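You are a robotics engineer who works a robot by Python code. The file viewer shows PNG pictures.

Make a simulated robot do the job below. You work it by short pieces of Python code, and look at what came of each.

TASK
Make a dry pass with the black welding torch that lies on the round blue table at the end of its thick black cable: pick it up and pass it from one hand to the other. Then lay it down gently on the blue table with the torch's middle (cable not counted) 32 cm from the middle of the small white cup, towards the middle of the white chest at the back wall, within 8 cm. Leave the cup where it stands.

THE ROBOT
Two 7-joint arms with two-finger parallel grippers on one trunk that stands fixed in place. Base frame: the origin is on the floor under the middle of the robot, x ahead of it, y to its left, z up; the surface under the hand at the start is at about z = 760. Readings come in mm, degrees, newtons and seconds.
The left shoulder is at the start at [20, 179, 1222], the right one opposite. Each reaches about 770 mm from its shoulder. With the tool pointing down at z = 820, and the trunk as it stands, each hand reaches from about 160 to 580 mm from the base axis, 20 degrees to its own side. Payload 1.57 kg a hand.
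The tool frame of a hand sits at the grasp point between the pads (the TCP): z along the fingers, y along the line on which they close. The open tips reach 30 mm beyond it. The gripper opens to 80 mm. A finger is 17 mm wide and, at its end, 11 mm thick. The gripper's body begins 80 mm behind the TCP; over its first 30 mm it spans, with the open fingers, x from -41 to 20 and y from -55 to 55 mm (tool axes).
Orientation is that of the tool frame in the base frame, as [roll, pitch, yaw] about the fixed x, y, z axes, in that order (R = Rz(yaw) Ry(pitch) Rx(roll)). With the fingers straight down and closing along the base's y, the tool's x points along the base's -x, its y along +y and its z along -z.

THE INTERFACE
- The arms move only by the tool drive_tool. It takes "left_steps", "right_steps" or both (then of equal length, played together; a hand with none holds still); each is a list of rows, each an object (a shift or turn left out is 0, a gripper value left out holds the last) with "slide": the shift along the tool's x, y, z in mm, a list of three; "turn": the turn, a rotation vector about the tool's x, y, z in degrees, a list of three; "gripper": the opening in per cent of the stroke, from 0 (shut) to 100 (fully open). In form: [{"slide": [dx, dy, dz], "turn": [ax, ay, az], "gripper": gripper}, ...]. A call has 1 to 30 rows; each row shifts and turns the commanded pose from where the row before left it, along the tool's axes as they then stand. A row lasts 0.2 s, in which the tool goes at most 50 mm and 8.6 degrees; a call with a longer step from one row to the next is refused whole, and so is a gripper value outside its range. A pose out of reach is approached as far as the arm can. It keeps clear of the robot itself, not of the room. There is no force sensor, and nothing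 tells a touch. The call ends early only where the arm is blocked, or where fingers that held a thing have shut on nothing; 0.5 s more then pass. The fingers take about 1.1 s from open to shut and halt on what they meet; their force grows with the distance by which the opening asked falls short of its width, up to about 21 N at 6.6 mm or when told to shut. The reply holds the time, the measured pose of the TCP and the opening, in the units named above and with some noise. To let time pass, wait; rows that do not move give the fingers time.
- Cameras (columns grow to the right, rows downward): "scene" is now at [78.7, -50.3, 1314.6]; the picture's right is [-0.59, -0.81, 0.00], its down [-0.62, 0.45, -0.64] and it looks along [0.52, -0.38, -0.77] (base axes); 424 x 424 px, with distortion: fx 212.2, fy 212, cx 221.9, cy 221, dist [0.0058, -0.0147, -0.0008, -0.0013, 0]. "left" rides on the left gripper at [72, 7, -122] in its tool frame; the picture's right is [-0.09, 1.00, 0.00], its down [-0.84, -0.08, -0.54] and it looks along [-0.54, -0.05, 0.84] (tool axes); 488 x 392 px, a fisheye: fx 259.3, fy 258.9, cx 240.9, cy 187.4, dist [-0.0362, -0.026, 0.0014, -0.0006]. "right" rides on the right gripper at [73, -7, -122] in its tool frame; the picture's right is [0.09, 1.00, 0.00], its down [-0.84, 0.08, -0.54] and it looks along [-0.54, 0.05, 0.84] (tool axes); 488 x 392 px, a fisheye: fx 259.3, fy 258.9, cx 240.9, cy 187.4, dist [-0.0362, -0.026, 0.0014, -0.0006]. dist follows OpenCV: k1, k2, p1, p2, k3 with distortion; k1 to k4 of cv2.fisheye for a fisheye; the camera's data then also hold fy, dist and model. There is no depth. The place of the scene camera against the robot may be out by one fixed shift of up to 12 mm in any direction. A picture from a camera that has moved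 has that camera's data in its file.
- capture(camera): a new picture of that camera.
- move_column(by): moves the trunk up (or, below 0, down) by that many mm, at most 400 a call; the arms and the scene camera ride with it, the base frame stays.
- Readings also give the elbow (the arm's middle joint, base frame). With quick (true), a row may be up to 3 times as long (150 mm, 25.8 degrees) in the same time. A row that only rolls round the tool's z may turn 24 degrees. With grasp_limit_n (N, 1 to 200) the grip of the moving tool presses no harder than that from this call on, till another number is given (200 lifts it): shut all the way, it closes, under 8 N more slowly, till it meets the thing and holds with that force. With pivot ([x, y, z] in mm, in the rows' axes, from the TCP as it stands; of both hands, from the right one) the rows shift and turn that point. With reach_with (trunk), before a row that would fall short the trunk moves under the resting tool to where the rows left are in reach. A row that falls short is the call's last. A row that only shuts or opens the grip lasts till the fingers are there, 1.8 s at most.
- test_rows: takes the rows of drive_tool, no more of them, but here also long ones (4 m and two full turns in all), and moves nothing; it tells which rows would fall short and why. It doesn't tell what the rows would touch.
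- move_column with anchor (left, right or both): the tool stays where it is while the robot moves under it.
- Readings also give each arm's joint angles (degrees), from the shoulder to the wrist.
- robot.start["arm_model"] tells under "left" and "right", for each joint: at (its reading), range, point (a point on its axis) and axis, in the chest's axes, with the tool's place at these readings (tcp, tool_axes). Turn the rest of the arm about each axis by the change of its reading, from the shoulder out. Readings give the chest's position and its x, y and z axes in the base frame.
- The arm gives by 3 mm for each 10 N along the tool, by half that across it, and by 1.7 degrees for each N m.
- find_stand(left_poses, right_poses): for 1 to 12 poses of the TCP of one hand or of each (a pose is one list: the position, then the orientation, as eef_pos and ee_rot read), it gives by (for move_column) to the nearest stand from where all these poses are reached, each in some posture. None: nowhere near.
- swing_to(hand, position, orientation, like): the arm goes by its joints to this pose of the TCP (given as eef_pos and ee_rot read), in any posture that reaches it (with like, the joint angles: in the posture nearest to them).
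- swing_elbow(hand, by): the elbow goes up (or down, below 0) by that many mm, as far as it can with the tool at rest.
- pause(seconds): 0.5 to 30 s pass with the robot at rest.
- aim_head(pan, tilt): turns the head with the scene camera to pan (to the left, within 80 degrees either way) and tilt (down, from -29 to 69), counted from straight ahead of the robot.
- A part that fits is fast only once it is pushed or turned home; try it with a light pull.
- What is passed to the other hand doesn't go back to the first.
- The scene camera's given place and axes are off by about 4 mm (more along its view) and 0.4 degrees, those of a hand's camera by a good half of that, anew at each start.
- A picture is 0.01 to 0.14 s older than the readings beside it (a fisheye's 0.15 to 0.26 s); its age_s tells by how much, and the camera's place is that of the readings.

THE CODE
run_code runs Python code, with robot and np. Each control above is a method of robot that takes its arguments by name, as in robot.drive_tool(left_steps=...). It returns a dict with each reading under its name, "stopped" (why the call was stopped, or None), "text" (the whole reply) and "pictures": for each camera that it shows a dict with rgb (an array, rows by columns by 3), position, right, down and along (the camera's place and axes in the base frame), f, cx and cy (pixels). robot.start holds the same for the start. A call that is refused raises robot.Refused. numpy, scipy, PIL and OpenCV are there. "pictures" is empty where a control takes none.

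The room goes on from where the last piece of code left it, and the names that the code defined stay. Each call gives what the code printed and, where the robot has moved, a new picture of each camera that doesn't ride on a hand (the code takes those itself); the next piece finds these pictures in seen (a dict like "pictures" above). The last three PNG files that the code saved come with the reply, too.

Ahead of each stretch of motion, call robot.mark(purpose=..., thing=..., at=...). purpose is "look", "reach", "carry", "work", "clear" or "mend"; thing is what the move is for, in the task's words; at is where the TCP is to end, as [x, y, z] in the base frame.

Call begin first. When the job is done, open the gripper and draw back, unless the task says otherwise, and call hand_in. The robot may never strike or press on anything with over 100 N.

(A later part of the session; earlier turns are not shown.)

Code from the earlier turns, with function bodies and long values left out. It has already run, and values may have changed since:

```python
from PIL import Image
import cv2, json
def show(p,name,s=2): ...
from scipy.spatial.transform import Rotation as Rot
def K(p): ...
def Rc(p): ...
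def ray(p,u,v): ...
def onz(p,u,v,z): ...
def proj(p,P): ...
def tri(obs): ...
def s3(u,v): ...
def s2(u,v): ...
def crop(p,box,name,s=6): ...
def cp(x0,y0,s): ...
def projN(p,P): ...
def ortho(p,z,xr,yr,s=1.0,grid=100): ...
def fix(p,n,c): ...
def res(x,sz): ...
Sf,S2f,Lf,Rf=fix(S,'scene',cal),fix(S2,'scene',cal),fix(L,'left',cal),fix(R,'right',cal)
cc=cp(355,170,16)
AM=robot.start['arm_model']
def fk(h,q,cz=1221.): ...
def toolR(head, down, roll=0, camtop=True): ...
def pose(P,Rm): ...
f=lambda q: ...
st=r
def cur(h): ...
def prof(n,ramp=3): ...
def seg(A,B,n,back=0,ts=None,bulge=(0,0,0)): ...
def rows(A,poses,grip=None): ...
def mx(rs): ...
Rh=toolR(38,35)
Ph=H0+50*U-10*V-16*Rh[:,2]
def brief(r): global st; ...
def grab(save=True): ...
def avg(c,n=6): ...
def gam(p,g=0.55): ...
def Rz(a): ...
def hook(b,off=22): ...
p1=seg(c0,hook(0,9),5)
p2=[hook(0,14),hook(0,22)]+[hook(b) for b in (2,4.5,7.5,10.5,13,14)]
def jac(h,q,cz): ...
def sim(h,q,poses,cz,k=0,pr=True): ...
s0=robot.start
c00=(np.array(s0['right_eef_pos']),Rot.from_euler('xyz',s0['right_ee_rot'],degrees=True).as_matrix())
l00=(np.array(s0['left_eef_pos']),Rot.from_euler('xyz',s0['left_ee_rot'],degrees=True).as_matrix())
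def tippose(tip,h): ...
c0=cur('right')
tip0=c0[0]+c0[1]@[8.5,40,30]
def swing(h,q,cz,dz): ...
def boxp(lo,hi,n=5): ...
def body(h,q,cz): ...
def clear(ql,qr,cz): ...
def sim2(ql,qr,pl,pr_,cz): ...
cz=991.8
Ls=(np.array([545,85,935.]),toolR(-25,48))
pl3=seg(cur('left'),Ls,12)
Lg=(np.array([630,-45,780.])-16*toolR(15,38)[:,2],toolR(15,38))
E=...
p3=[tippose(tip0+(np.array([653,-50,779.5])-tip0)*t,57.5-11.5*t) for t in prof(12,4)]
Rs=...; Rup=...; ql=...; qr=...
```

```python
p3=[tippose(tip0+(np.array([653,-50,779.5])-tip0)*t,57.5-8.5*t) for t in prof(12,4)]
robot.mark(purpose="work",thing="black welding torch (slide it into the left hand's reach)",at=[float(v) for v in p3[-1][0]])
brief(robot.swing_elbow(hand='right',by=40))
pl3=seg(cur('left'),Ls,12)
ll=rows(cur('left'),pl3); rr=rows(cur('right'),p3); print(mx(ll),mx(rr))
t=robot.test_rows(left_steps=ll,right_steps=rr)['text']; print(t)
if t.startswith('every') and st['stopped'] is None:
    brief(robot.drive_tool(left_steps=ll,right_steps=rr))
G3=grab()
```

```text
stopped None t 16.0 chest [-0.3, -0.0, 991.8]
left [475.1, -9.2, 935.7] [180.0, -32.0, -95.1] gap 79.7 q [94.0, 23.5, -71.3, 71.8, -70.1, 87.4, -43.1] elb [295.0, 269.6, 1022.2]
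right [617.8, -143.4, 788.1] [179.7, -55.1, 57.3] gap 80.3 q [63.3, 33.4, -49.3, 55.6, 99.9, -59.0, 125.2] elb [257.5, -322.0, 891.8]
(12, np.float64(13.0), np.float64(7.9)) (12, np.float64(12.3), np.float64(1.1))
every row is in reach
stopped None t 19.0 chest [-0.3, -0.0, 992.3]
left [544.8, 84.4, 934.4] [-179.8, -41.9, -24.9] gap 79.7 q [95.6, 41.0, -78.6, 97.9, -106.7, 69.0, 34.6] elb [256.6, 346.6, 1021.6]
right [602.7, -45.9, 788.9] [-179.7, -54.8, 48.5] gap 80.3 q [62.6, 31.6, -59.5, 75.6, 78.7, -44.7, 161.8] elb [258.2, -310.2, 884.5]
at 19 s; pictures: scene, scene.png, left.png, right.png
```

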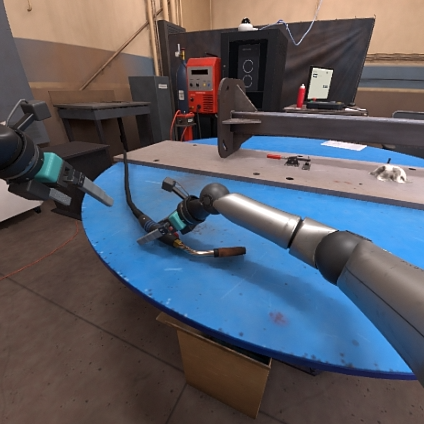

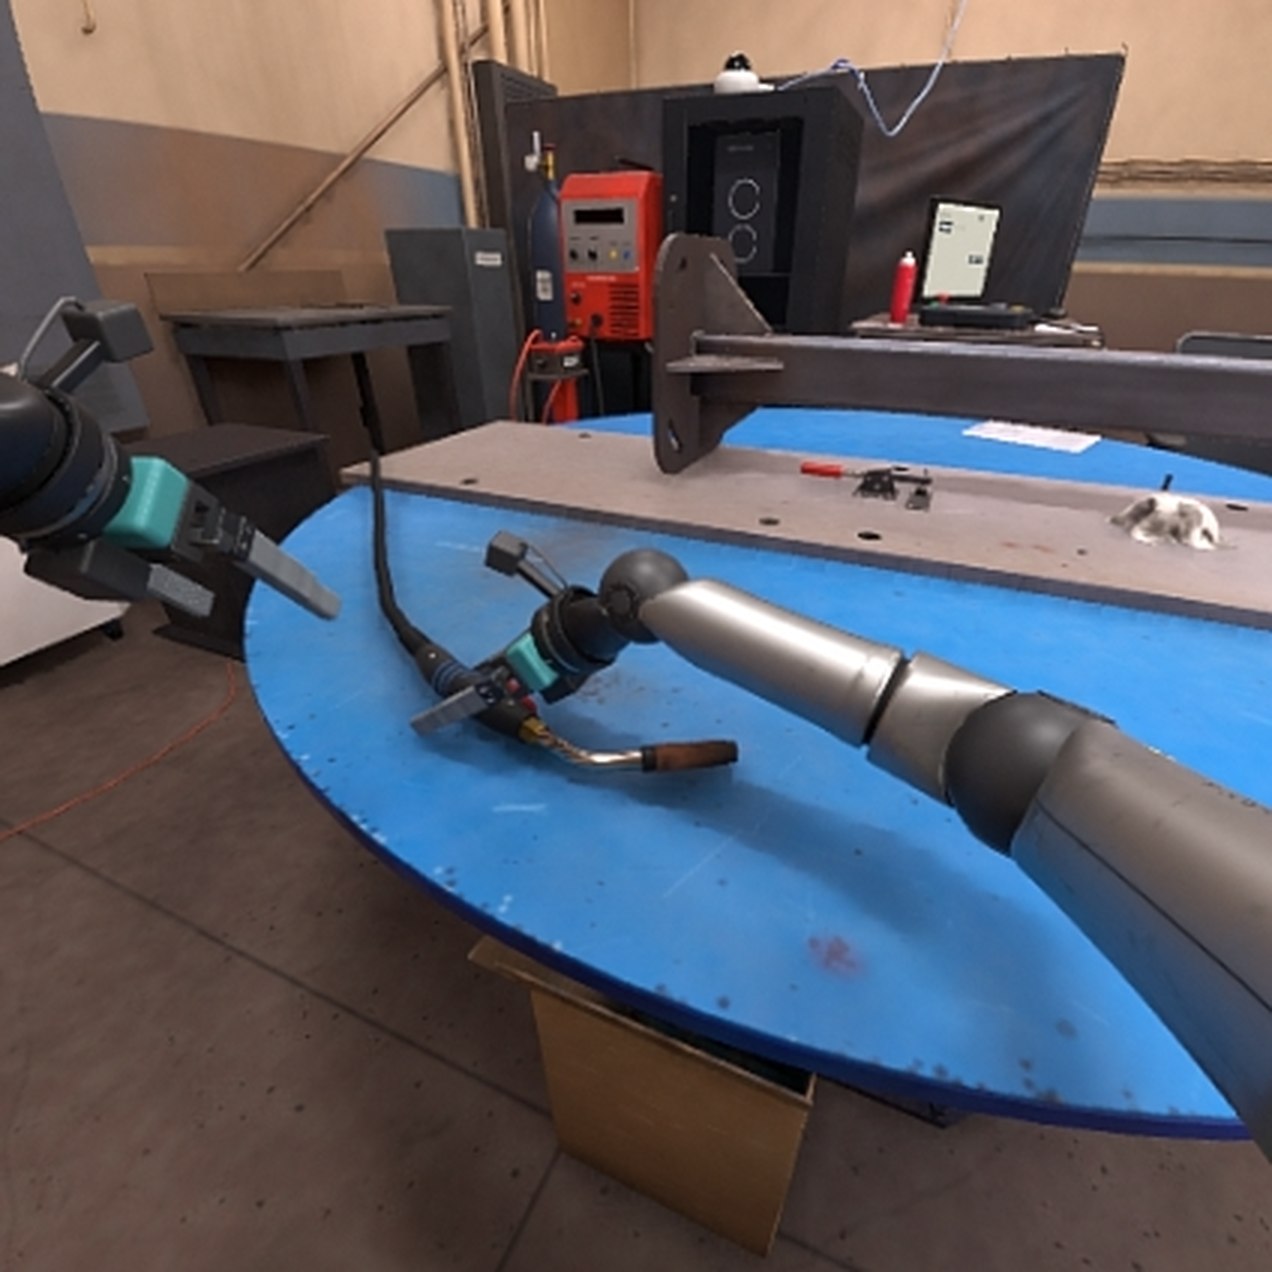

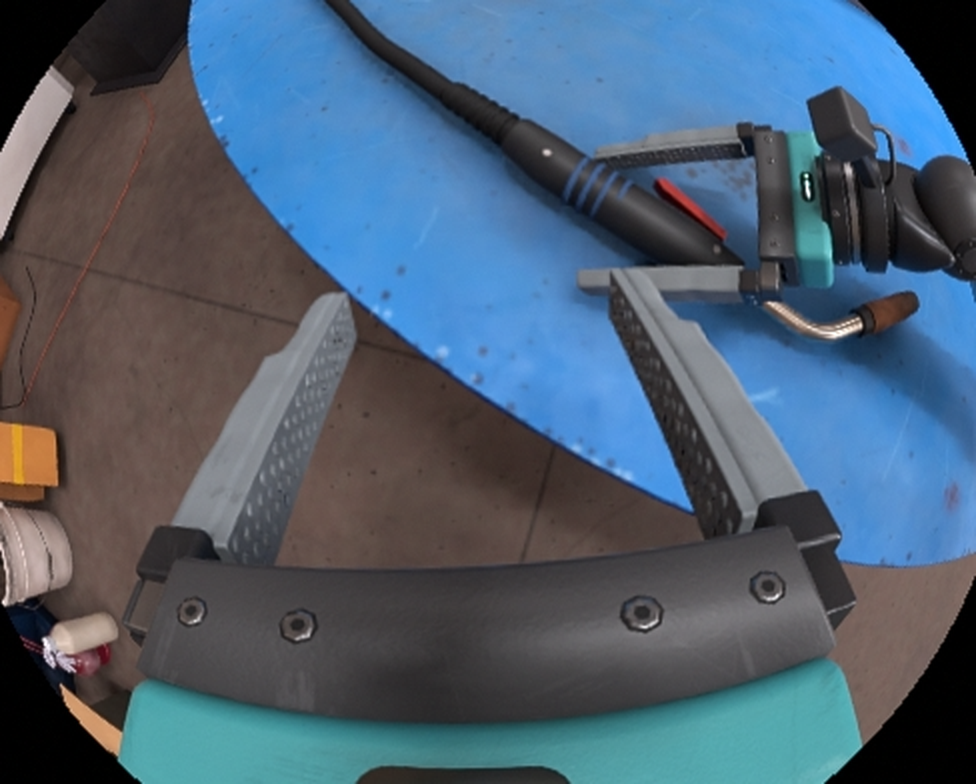

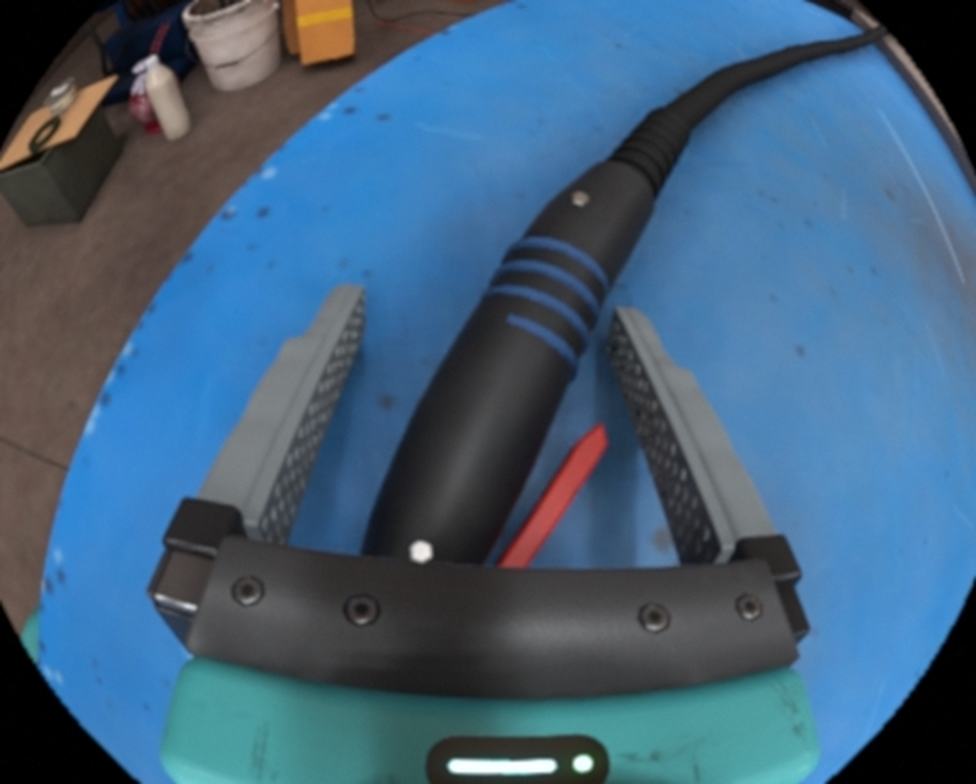

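```python
s1=tri([(G3['left'],*s2(546,152)),(G3['right'],*s2(580,199)),(G3['scene'],*s3(432,656))]);s2_=tri([(G3['left'],*s2(717,247)),(G3['right'],*s2(421,551))]);tg=tri([(G3['left'],*s2(657,183)),(G3['right'],*s2(602,427))])
print(s1,s2_,tg,tri([(G3['left'],*s2(914,300)),(G3['scene'],*s3(736,751))]))
print(np.degrees(np.arctan2(*(s1[0]-s2_[0])[[1,0]])))
Image.fromarray(np.hstack([ortho(gam(G3['right'],.7),778,(500,760),(-130,50),3.6,20),ortho(gam(G3['left'],.7),778,(500,760),(-130,50),3.6,20)])).save('a.png')
for hd,dn,ro in ((25,38,0),(25,42,0),(25,45,0),(20,40,0)):
    Rg=toolR(hd,dn,ro); Cg=np.r_[s1[0][:2],779]-35*(Rz(25)@[1,0,0]); Lg=(Cg-16*Rg[:,2],Rg)
    print(Lg[0]); sim('left',st['left_joint angles'],seg(cur('left'),Lg,10),cz,0.01)
```

```text
(array([664.5, -19.5, 792.3]), [1.0, 1.6, 2.3]) (array([560. , -75.5, 796.4]), [2.0, 2.0]) (array([621.8, -78.5, 775.1]), [0.4, 0.4]) (array([ 453.2, -241.2,  773. ]), [1.2, 1.2])
28.190408473781705
[621.4 -39.6 788.9]
left end q [  81.7  -11.4  -92.6   43.7 -147.4   78.5   89.4] elbow [297.2  94.3 951.4] min elbow z 951 max err 0.0
[622.  -39.3 789.7]
left end q [  82.9  -12.   -91.8   40.7 -142.4   77.4   86. ] elbow [297.1  91.2 957.9] min elbow z 958 max err 0.0
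[622.5 -39.1 790.3]
left end q [  83.8  -12.8  -91.2   37.6 -138.6   76.6   83.1] elbow [296.4  87.3 962.6] min elbow z 963 max err 0.0
[621.3 -38.5 789.3]
left end q [  82.1   -6.7  -91.8   50.6 -145.7   77.    86.4] elbow [303.5 117.3 953.2] min elbow z 953 max err 0.0
at 19 s; pictures: a.png
```

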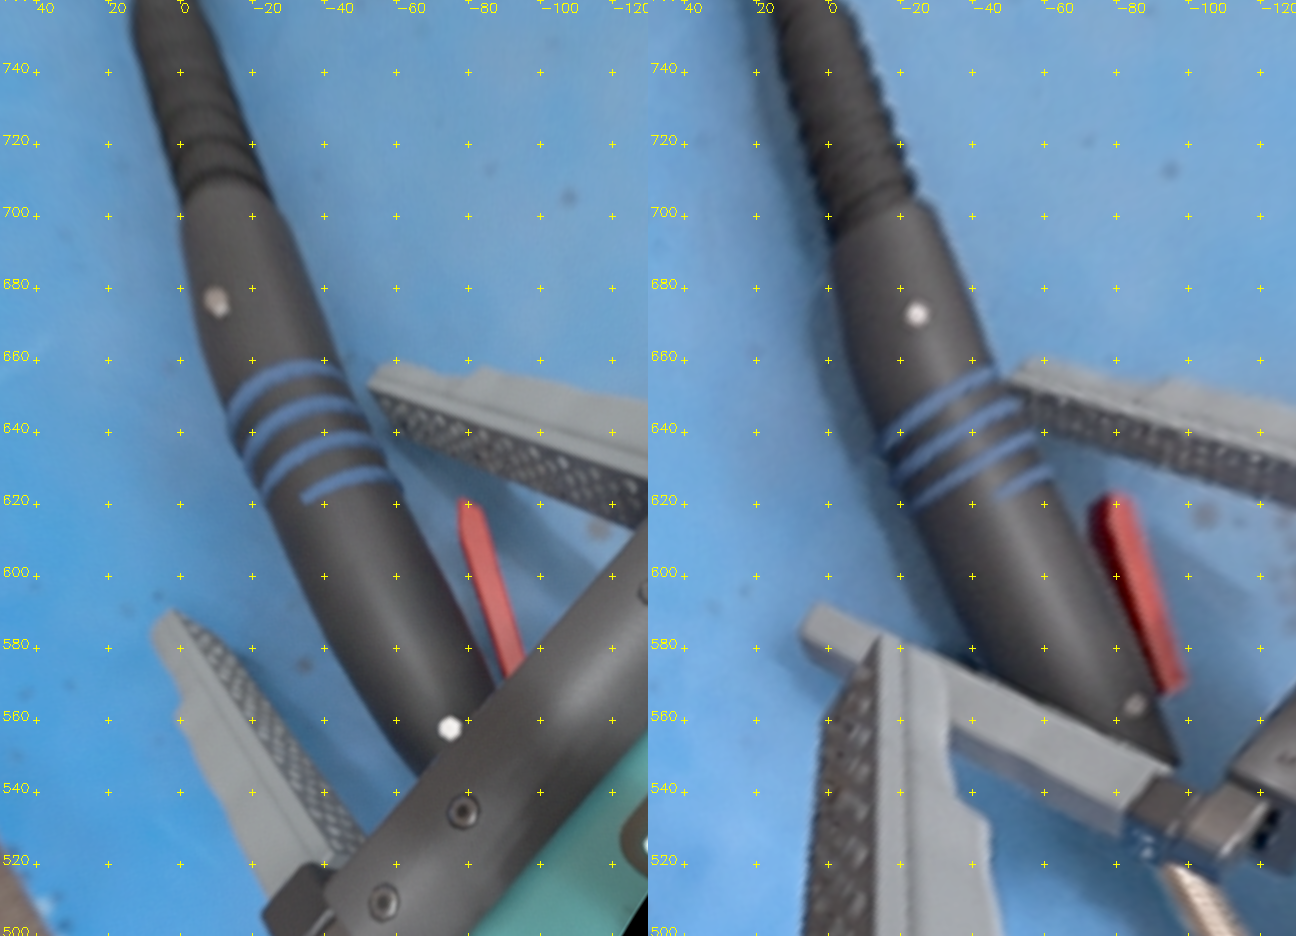

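```python
Rg=toolR(22,38); Cg=np.array([635,-36,779.5]); Lg=(Cg-16*Rg[:,2],Rg); Lpre=(Lg[0]+[0,0,50],Rg)
Rs=(np.array([455,-265,885.]),toolR(112,62))
c0=cur('right'); ts=prof(17,4)
# rise first, blending into the sideways move
pr_=[]
for i,t in enumerate(np.r_[0,0,prof(15,4)]):
    P,Rm=seg((c0[0]+[3,-6,65],c0[1]),Rs,1,back=210,ts=[t])[0]
    u=[0.15,0.5,0.82,0.96][i] if i<4 else 1
    pr_.append((P-(1-u)*np.array([3,-6,65]),Rm))
pl=seg(cur('left'),Lpre,17,ts=np.r_[0,0,0,0,0,prof(12,4)],bulge=(0,0,15))
sim2(st['left_joint angles'],st['right_joint angles'],pl,pr_,cz)
ll=rows(cur('left'),pl,[None]*8+[78]*9); rr=rows(c0,pr_); print(mx(ll),mx(rr))
print(robot.test_rows(left_steps=ll+rows(Lpre,[Lg]),right_steps=rr+[{}])['text'])
```

```text
clear (101, 'wrist', 'cam', 14) elbow z [980, 889] limit margin [15, 0] err 2.6 
   ql [  87.4   -8.   -91.2   50.2 -143.3   80.9   85.8] qr [  81.1   46.   -53.7   61.8   99.7 -115.    90.4]
(17, np.float64(23.6), np.float64(6.0)) (17, np.float64(27.8), np.float64(6.2))
every row is in reach
at 19 s; pictures: scene
```

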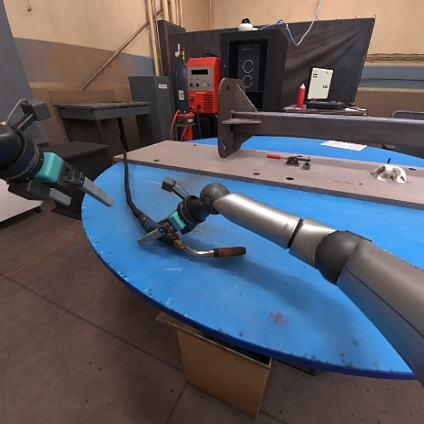

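```python
robot.mark(purpose="reach",thing="black welding torch",at=[float(v) for v in Lg[0]])
brief(robot.drive_tool(left_steps=ll,right_steps=rr))
G4=grab()
im=ortho(gam(G4['left'],.7),778,(540,760),(-130,50),4.5,20)
for sy in (-1,1):
    pts=[Lg[0]+Rg@[x,sy*31,z] for x,z in ((8.5,30),(-8.5,30),(-8.5,5))]
    for P in pts: cv2.circle(im,(int((50-P[1])*4.5),int((760-P[0])*4.5)),4,(0,255,0),-1)
Image.fromarray(im).save('a.png')
```

```text
stopped None t 22.8 chest [-0.3, -0.0, 991.8]
left [622.8, -41.4, 840.2] [179.8, -52.0, 21.8] gap 62.0 q [88.3, -7.7, -92.5, 50.7, -141.7, 80.4, 86.3] elb [306.1, 112.1, 983.1]
right [455.1, -265.2, 883.8] [179.6, -28.2, 112.3] gap 80.3 q [86.9, 48.1, -65.5, 61.4, 106.9, -111.1, 88.7] elb [233.4, -382.0, 992.8]
at 23 s; pictures: scene, left.png, right.png, a.png
```

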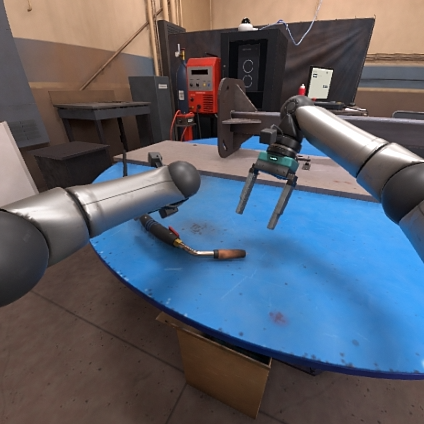

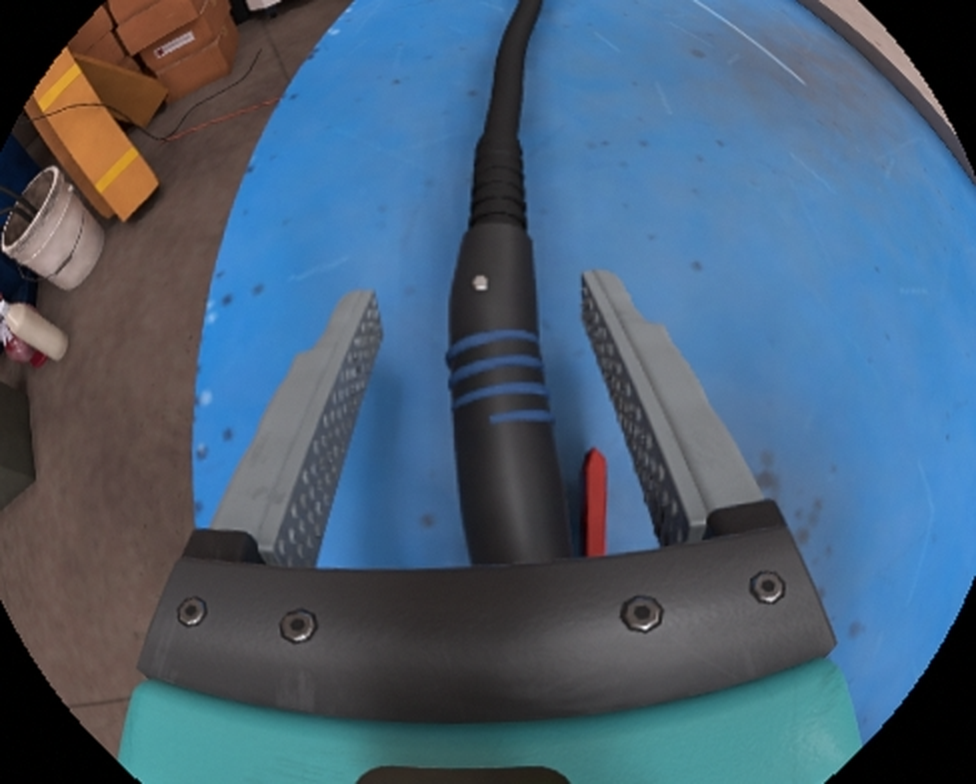

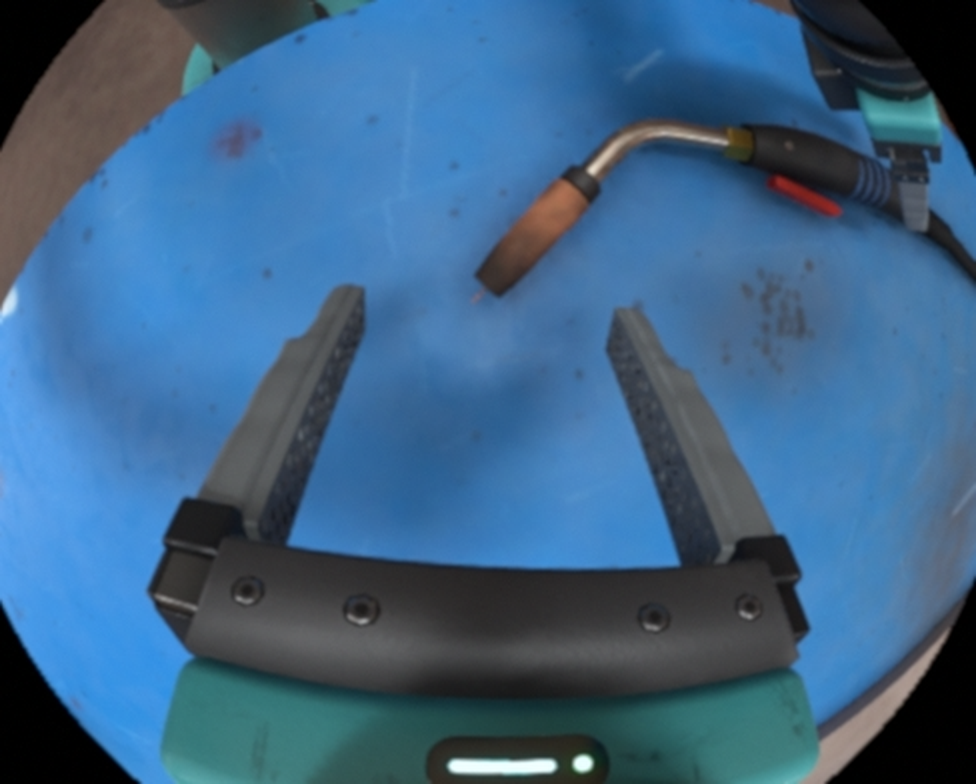

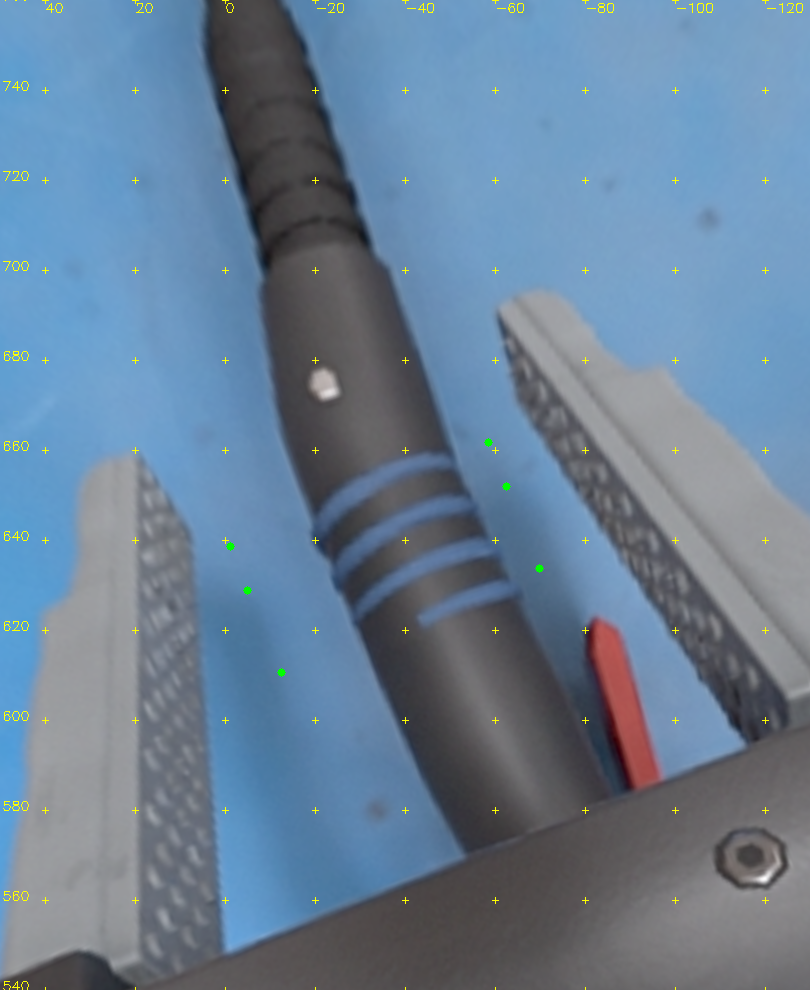

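```python
Rg=toolR(22,38); Cg=np.array([636.5,-41,779.5]); Lg=(Cg-16*Rg[:,2],Rg)
robot.mark(purpose="reach",thing="black welding torch",at=[float(v) for v in Lg[0]])
ll=rows(cur('left'),seg(cur('left'),Lg,5))+[{'gripper':0}]
brief(robot.drive_tool(left_steps=ll))
G5=grab()
```

```text
stopped None t 25.5 chest [-0.3, -0.0, 991.8]
left [625.0, -47.0, 787.3] [-179.8, -51.7, 22.2] gap 36.5 q [83.0, -11.6, -95.2, 43.1, -144.3, 75.6, 88.2] elb [295.9, 94.3, 952.3]
right [455.2, -265.0, 883.5] [179.6, -28.2, 112.4] gap 80.3 q [86.8, 48.1, -65.5, 61.4, 106.8, -111.1, 88.8] elb [235.0, -380.2, 990.7]
at 25 s; pictures: scene, scene.png, left.png, right.png
```

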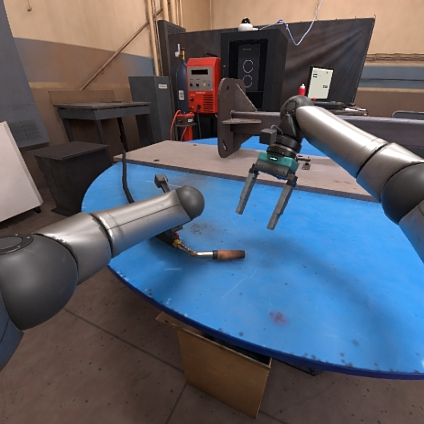

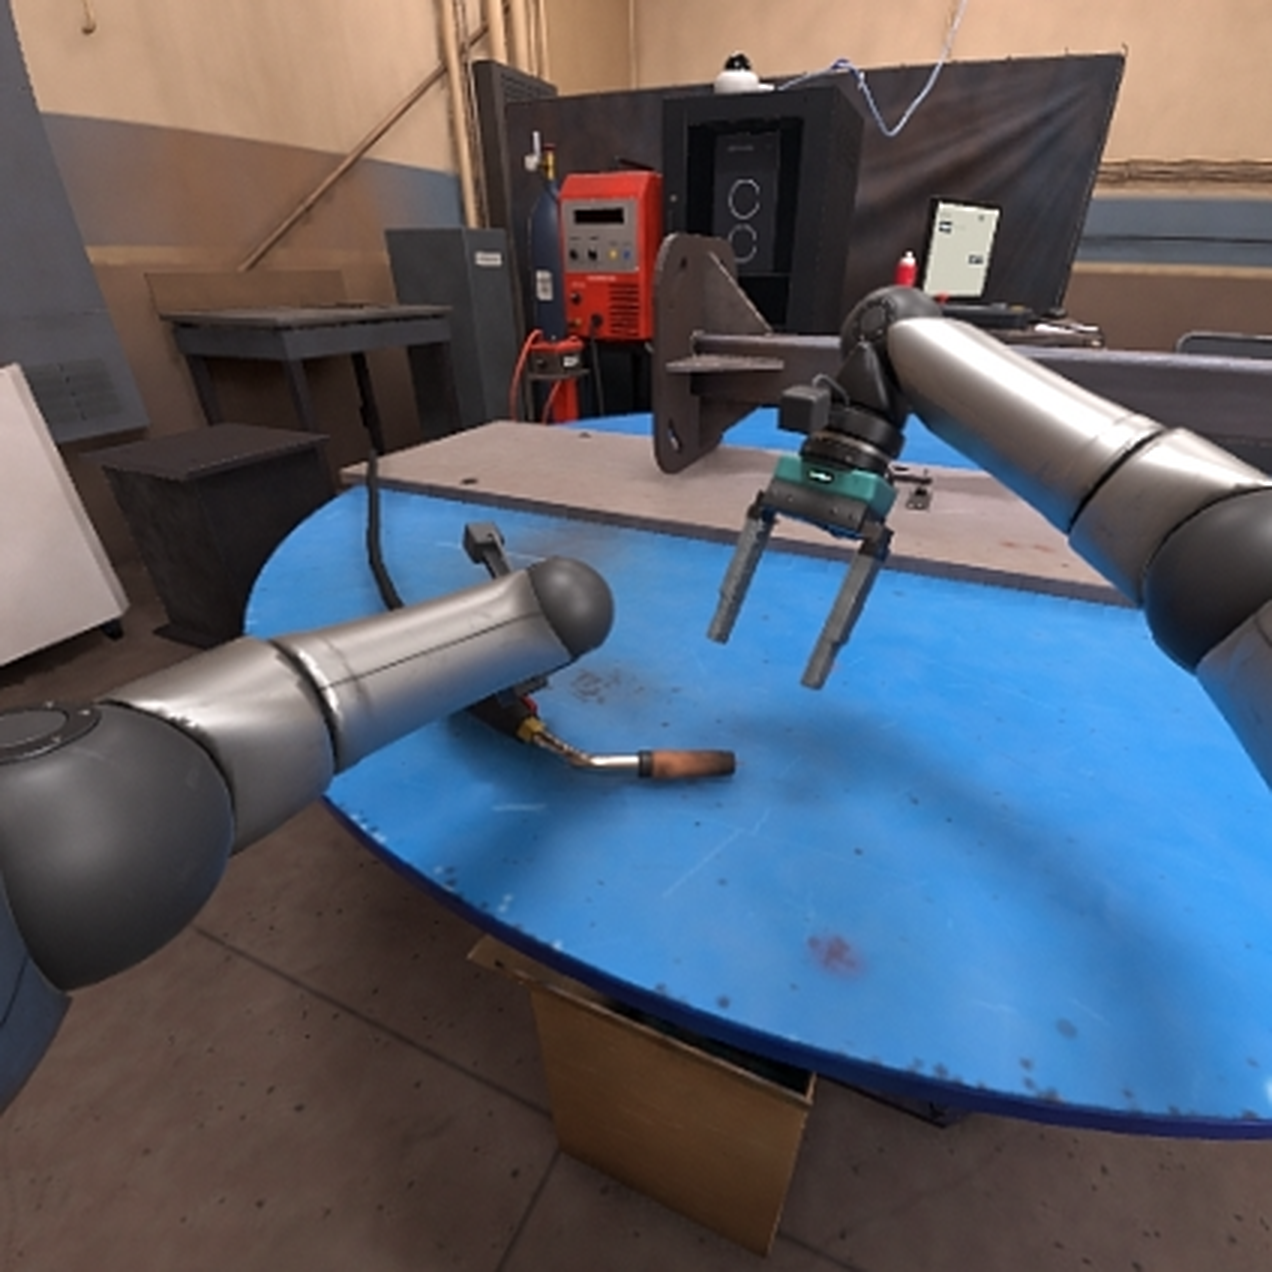

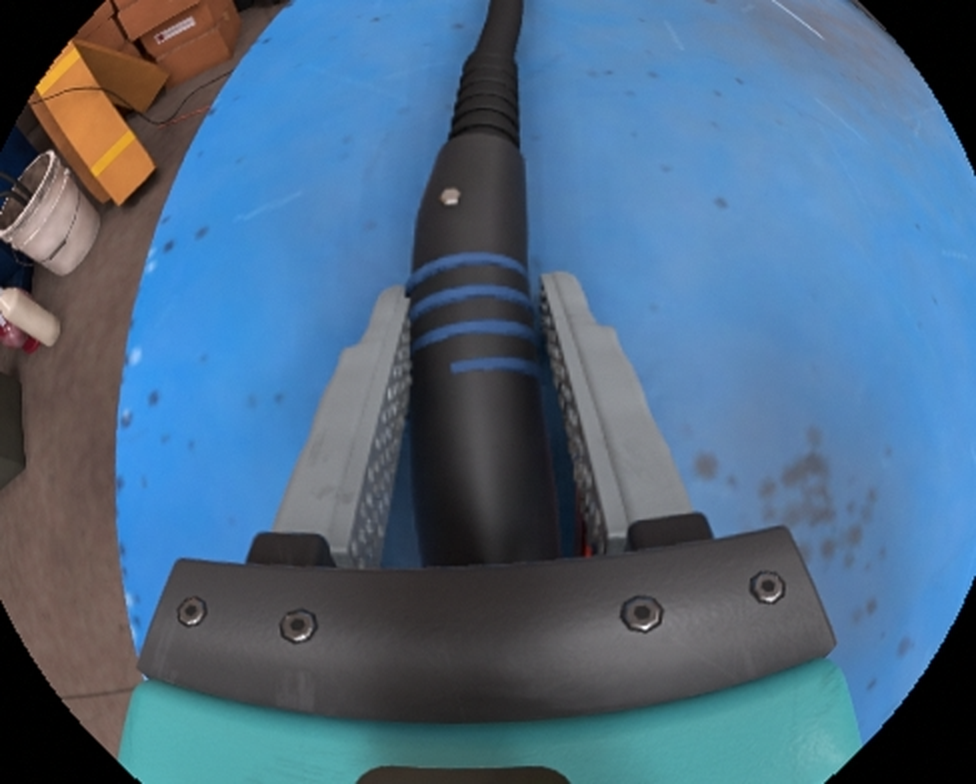

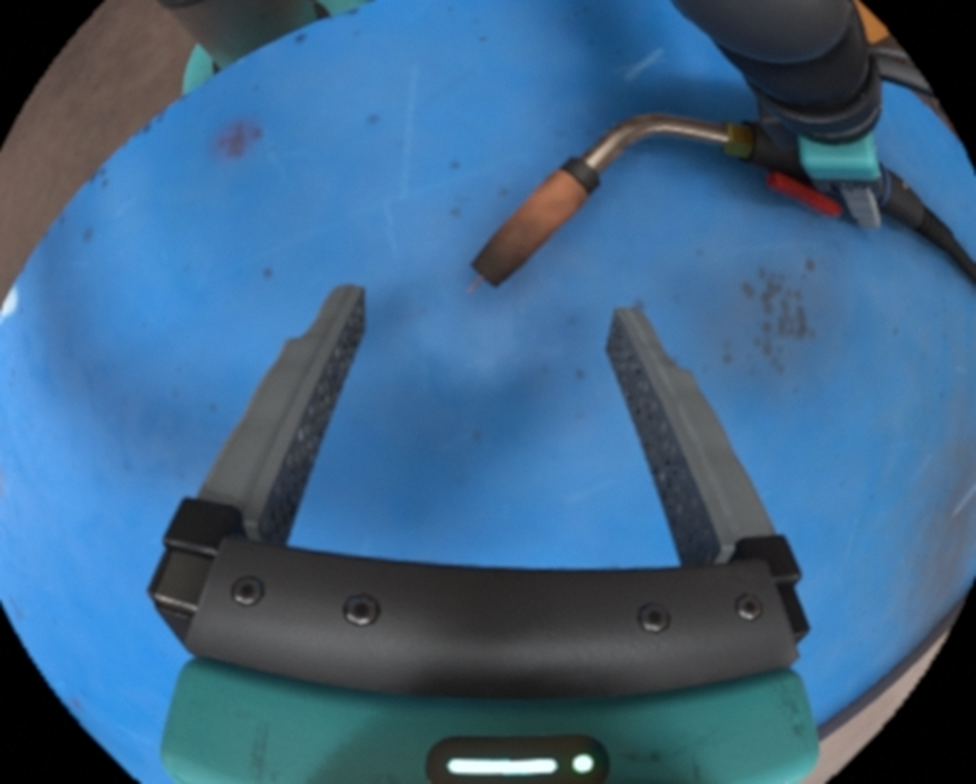

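```python
phi=-30; d=Rz(phi)@[1,0,0]; G=np.array([468,-125,880.])
Lh=(G-38*d-16*toolR(phi,38)[:,2],toolR(phi,38))
robot.mark(purpose="carry",thing="black welding torch",at=[float(v) for v in Lh[0]])
brief(robot.move_column(by=100))
G6=grab()
```

```text
stopped None t 27.4 chest [0.7, 0.1, 1089.6]
left [625.0, -45.6, 887.6] [-179.7, -52.0, 21.7] gap 36.3 q [83.6, -11.1, -96.5, 44.3, -143.3, 75.6, 88.8] elb [300.5, 95.8, 1054.7]
right [455.5, -266.4, 983.5] [179.6, -28.1, 112.1] gap 80.3 q [87.4, 48.4, -66.4, 61.6, 107.5, -110.8, 88.8] elb [232.0, -381.5, 1090.4]
at 28 s; pictures: scene, scene.png, left.png, right.png
```

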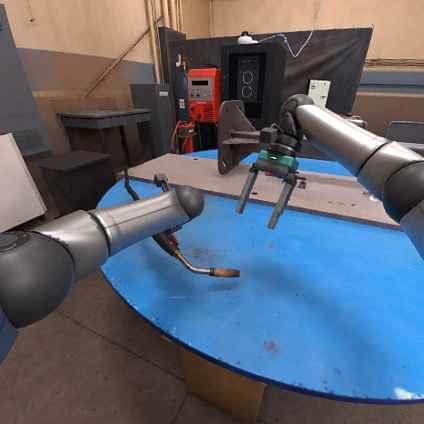

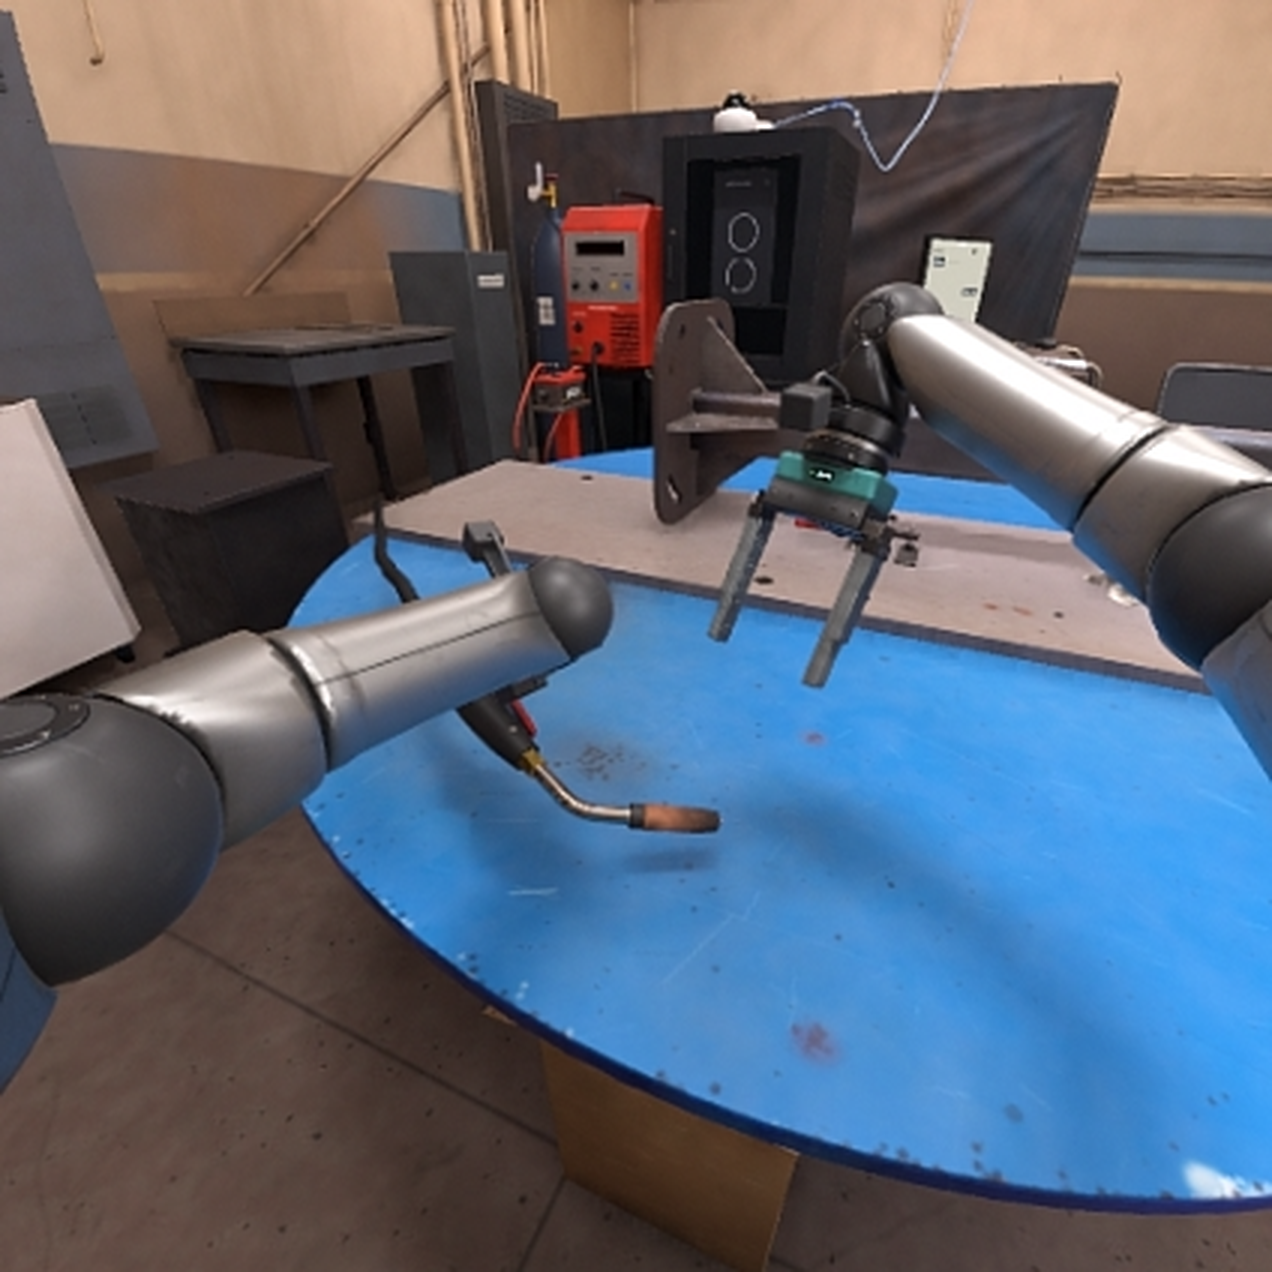

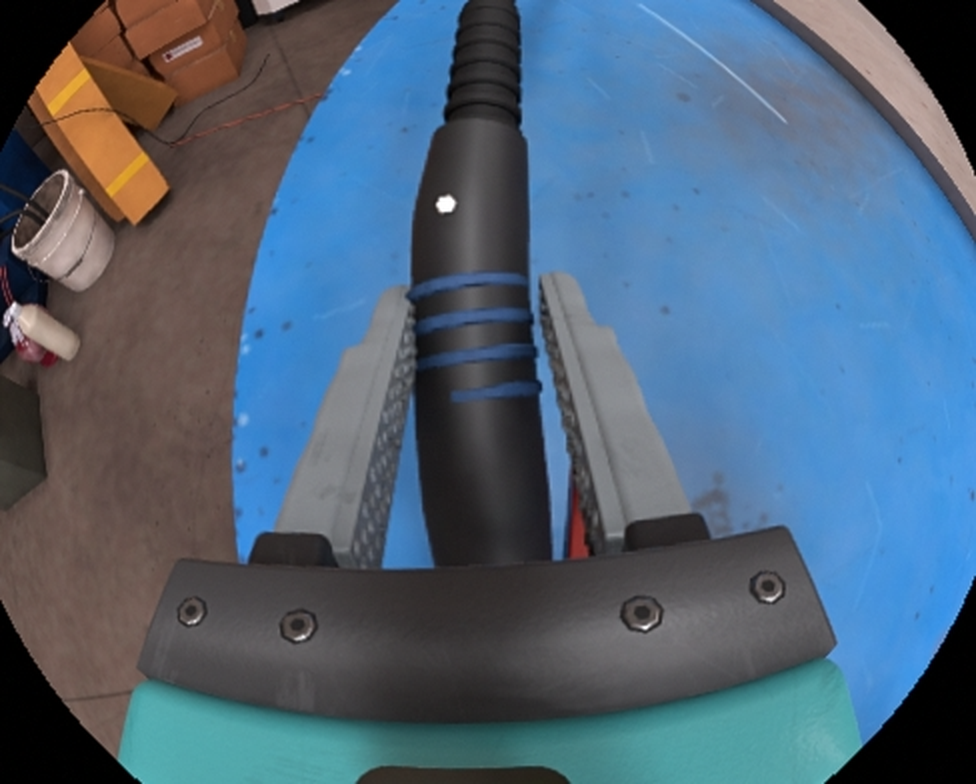

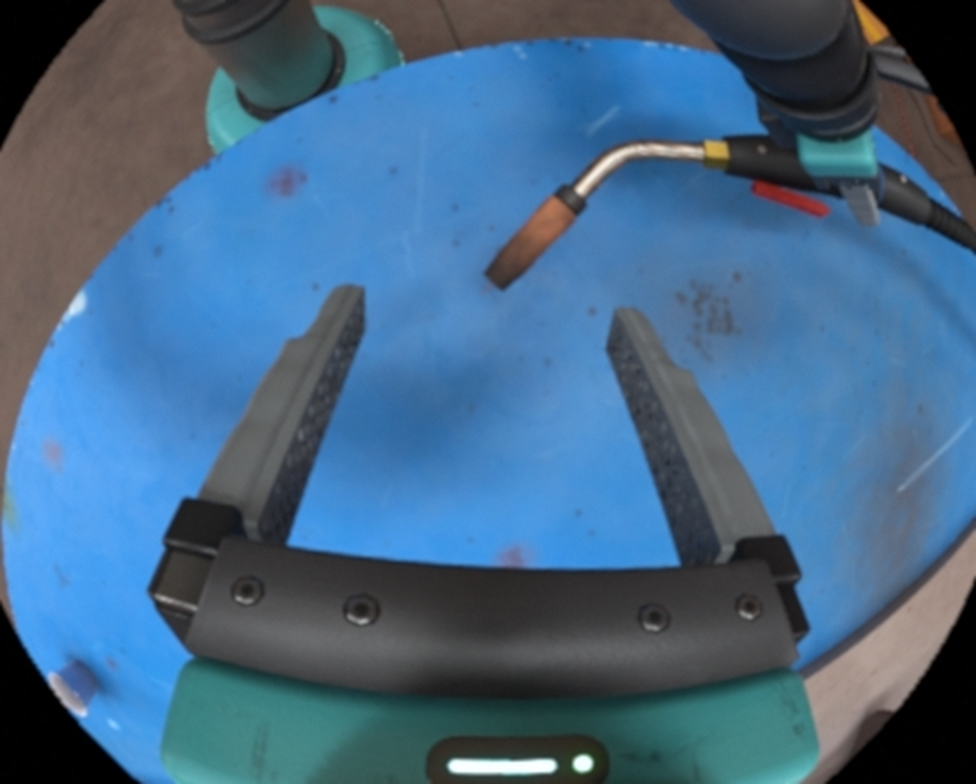

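```python
print('tip',tri([(G6['scene'],*s3(718,821)),(G6['right'],*s2(494,283))]),'brass',tri([(G6['scene'],*s3(530,760)),(G6['right'],*s2(716,154))]))
print('cup top',tri([(Sf,*cc(448,280)),(G6['right'],*s2(67,693))]))
brief(robot.move_column(by=110))
cz=st['chest position'][2]
G=np.array([472,-122,990.]); Rl=toolR(phi,34); Lh=(G-36*d-16*Rl[:,2],Rl)
robot.mark(purpose="carry",thing="black welding torch",at=[float(v) for v in Lh[0]])
c0=cur('left'); Lmid=seg(c0,Lh,1,ts=[0.45])[0]
sim2(st['left_joint angles'],st['right_joint angles'],seg(c0,Lh,12),None,cz)
brief(robot.drive_tool(left_steps=rows(c0,seg(c0,Lmid,8))))
print('cmd',Lmid[0])
G7=grab()
```

```text
tip (array([ 451.2, -225.2,  797.4]), [1.5, 1.5]) brass (array([538.3, -84.2, 841.4]), [0.6, 0.6])
cup top (array([ 196.9, -841. ,  815.1]), [0.6, 0.6])
stopped None t 29.8 chest [1.3, -1.6, 1201.4]
left [624.6, -45.4, 996.9] [-179.6, -51.8, 21.7] gap 36.3 q [83.1, -11.2, -96.0, 43.9, -143.9, 75.5, 88.5] elb [297.6, 96.7, 1165.1]
right [455.9, -266.2, 1093.6] [179.7, -28.1, 112.1] gap 80.3 q [87.1, 48.3, -66.3, 61.6, 107.4, -110.8, 88.8] elb [231.9, -380.0, 1204.7]
clear (124, 'wrist', 'body', 0) elbow z [1164, 1203] limit margin [5, 4] err 0.0 
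   ql [  83.2   20.4 -101.6  119.4 -159.4   69.1   86.6] qr [  87.1   48.3  -66.3   61.6  107.4 -110.8   88.8]
stopped None t 32.1 chest [1.2, -1.5, 1201.4]
left [535.7, -67.7, 998.3] [179.1, -53.8, -0.3] gap 36.3 q [84.8, 8.7, -99.0, 91.4, -150.3, 78.3, 93.9] elb [311.0, 196.6, 1171.4]
right [456.0, -266.4, 1094.1] [179.6, -28.1, 112.2] gap 80.3 q [87.2, 48.2, -66.3, 61.4, 107.3, -110.8, 88.6] elb [233.0, -379.1, 1199.7]
cmd [536.7 -68.8 997.8]
at 34 s; pictures: scene, scene.png, left.png, right.png
```

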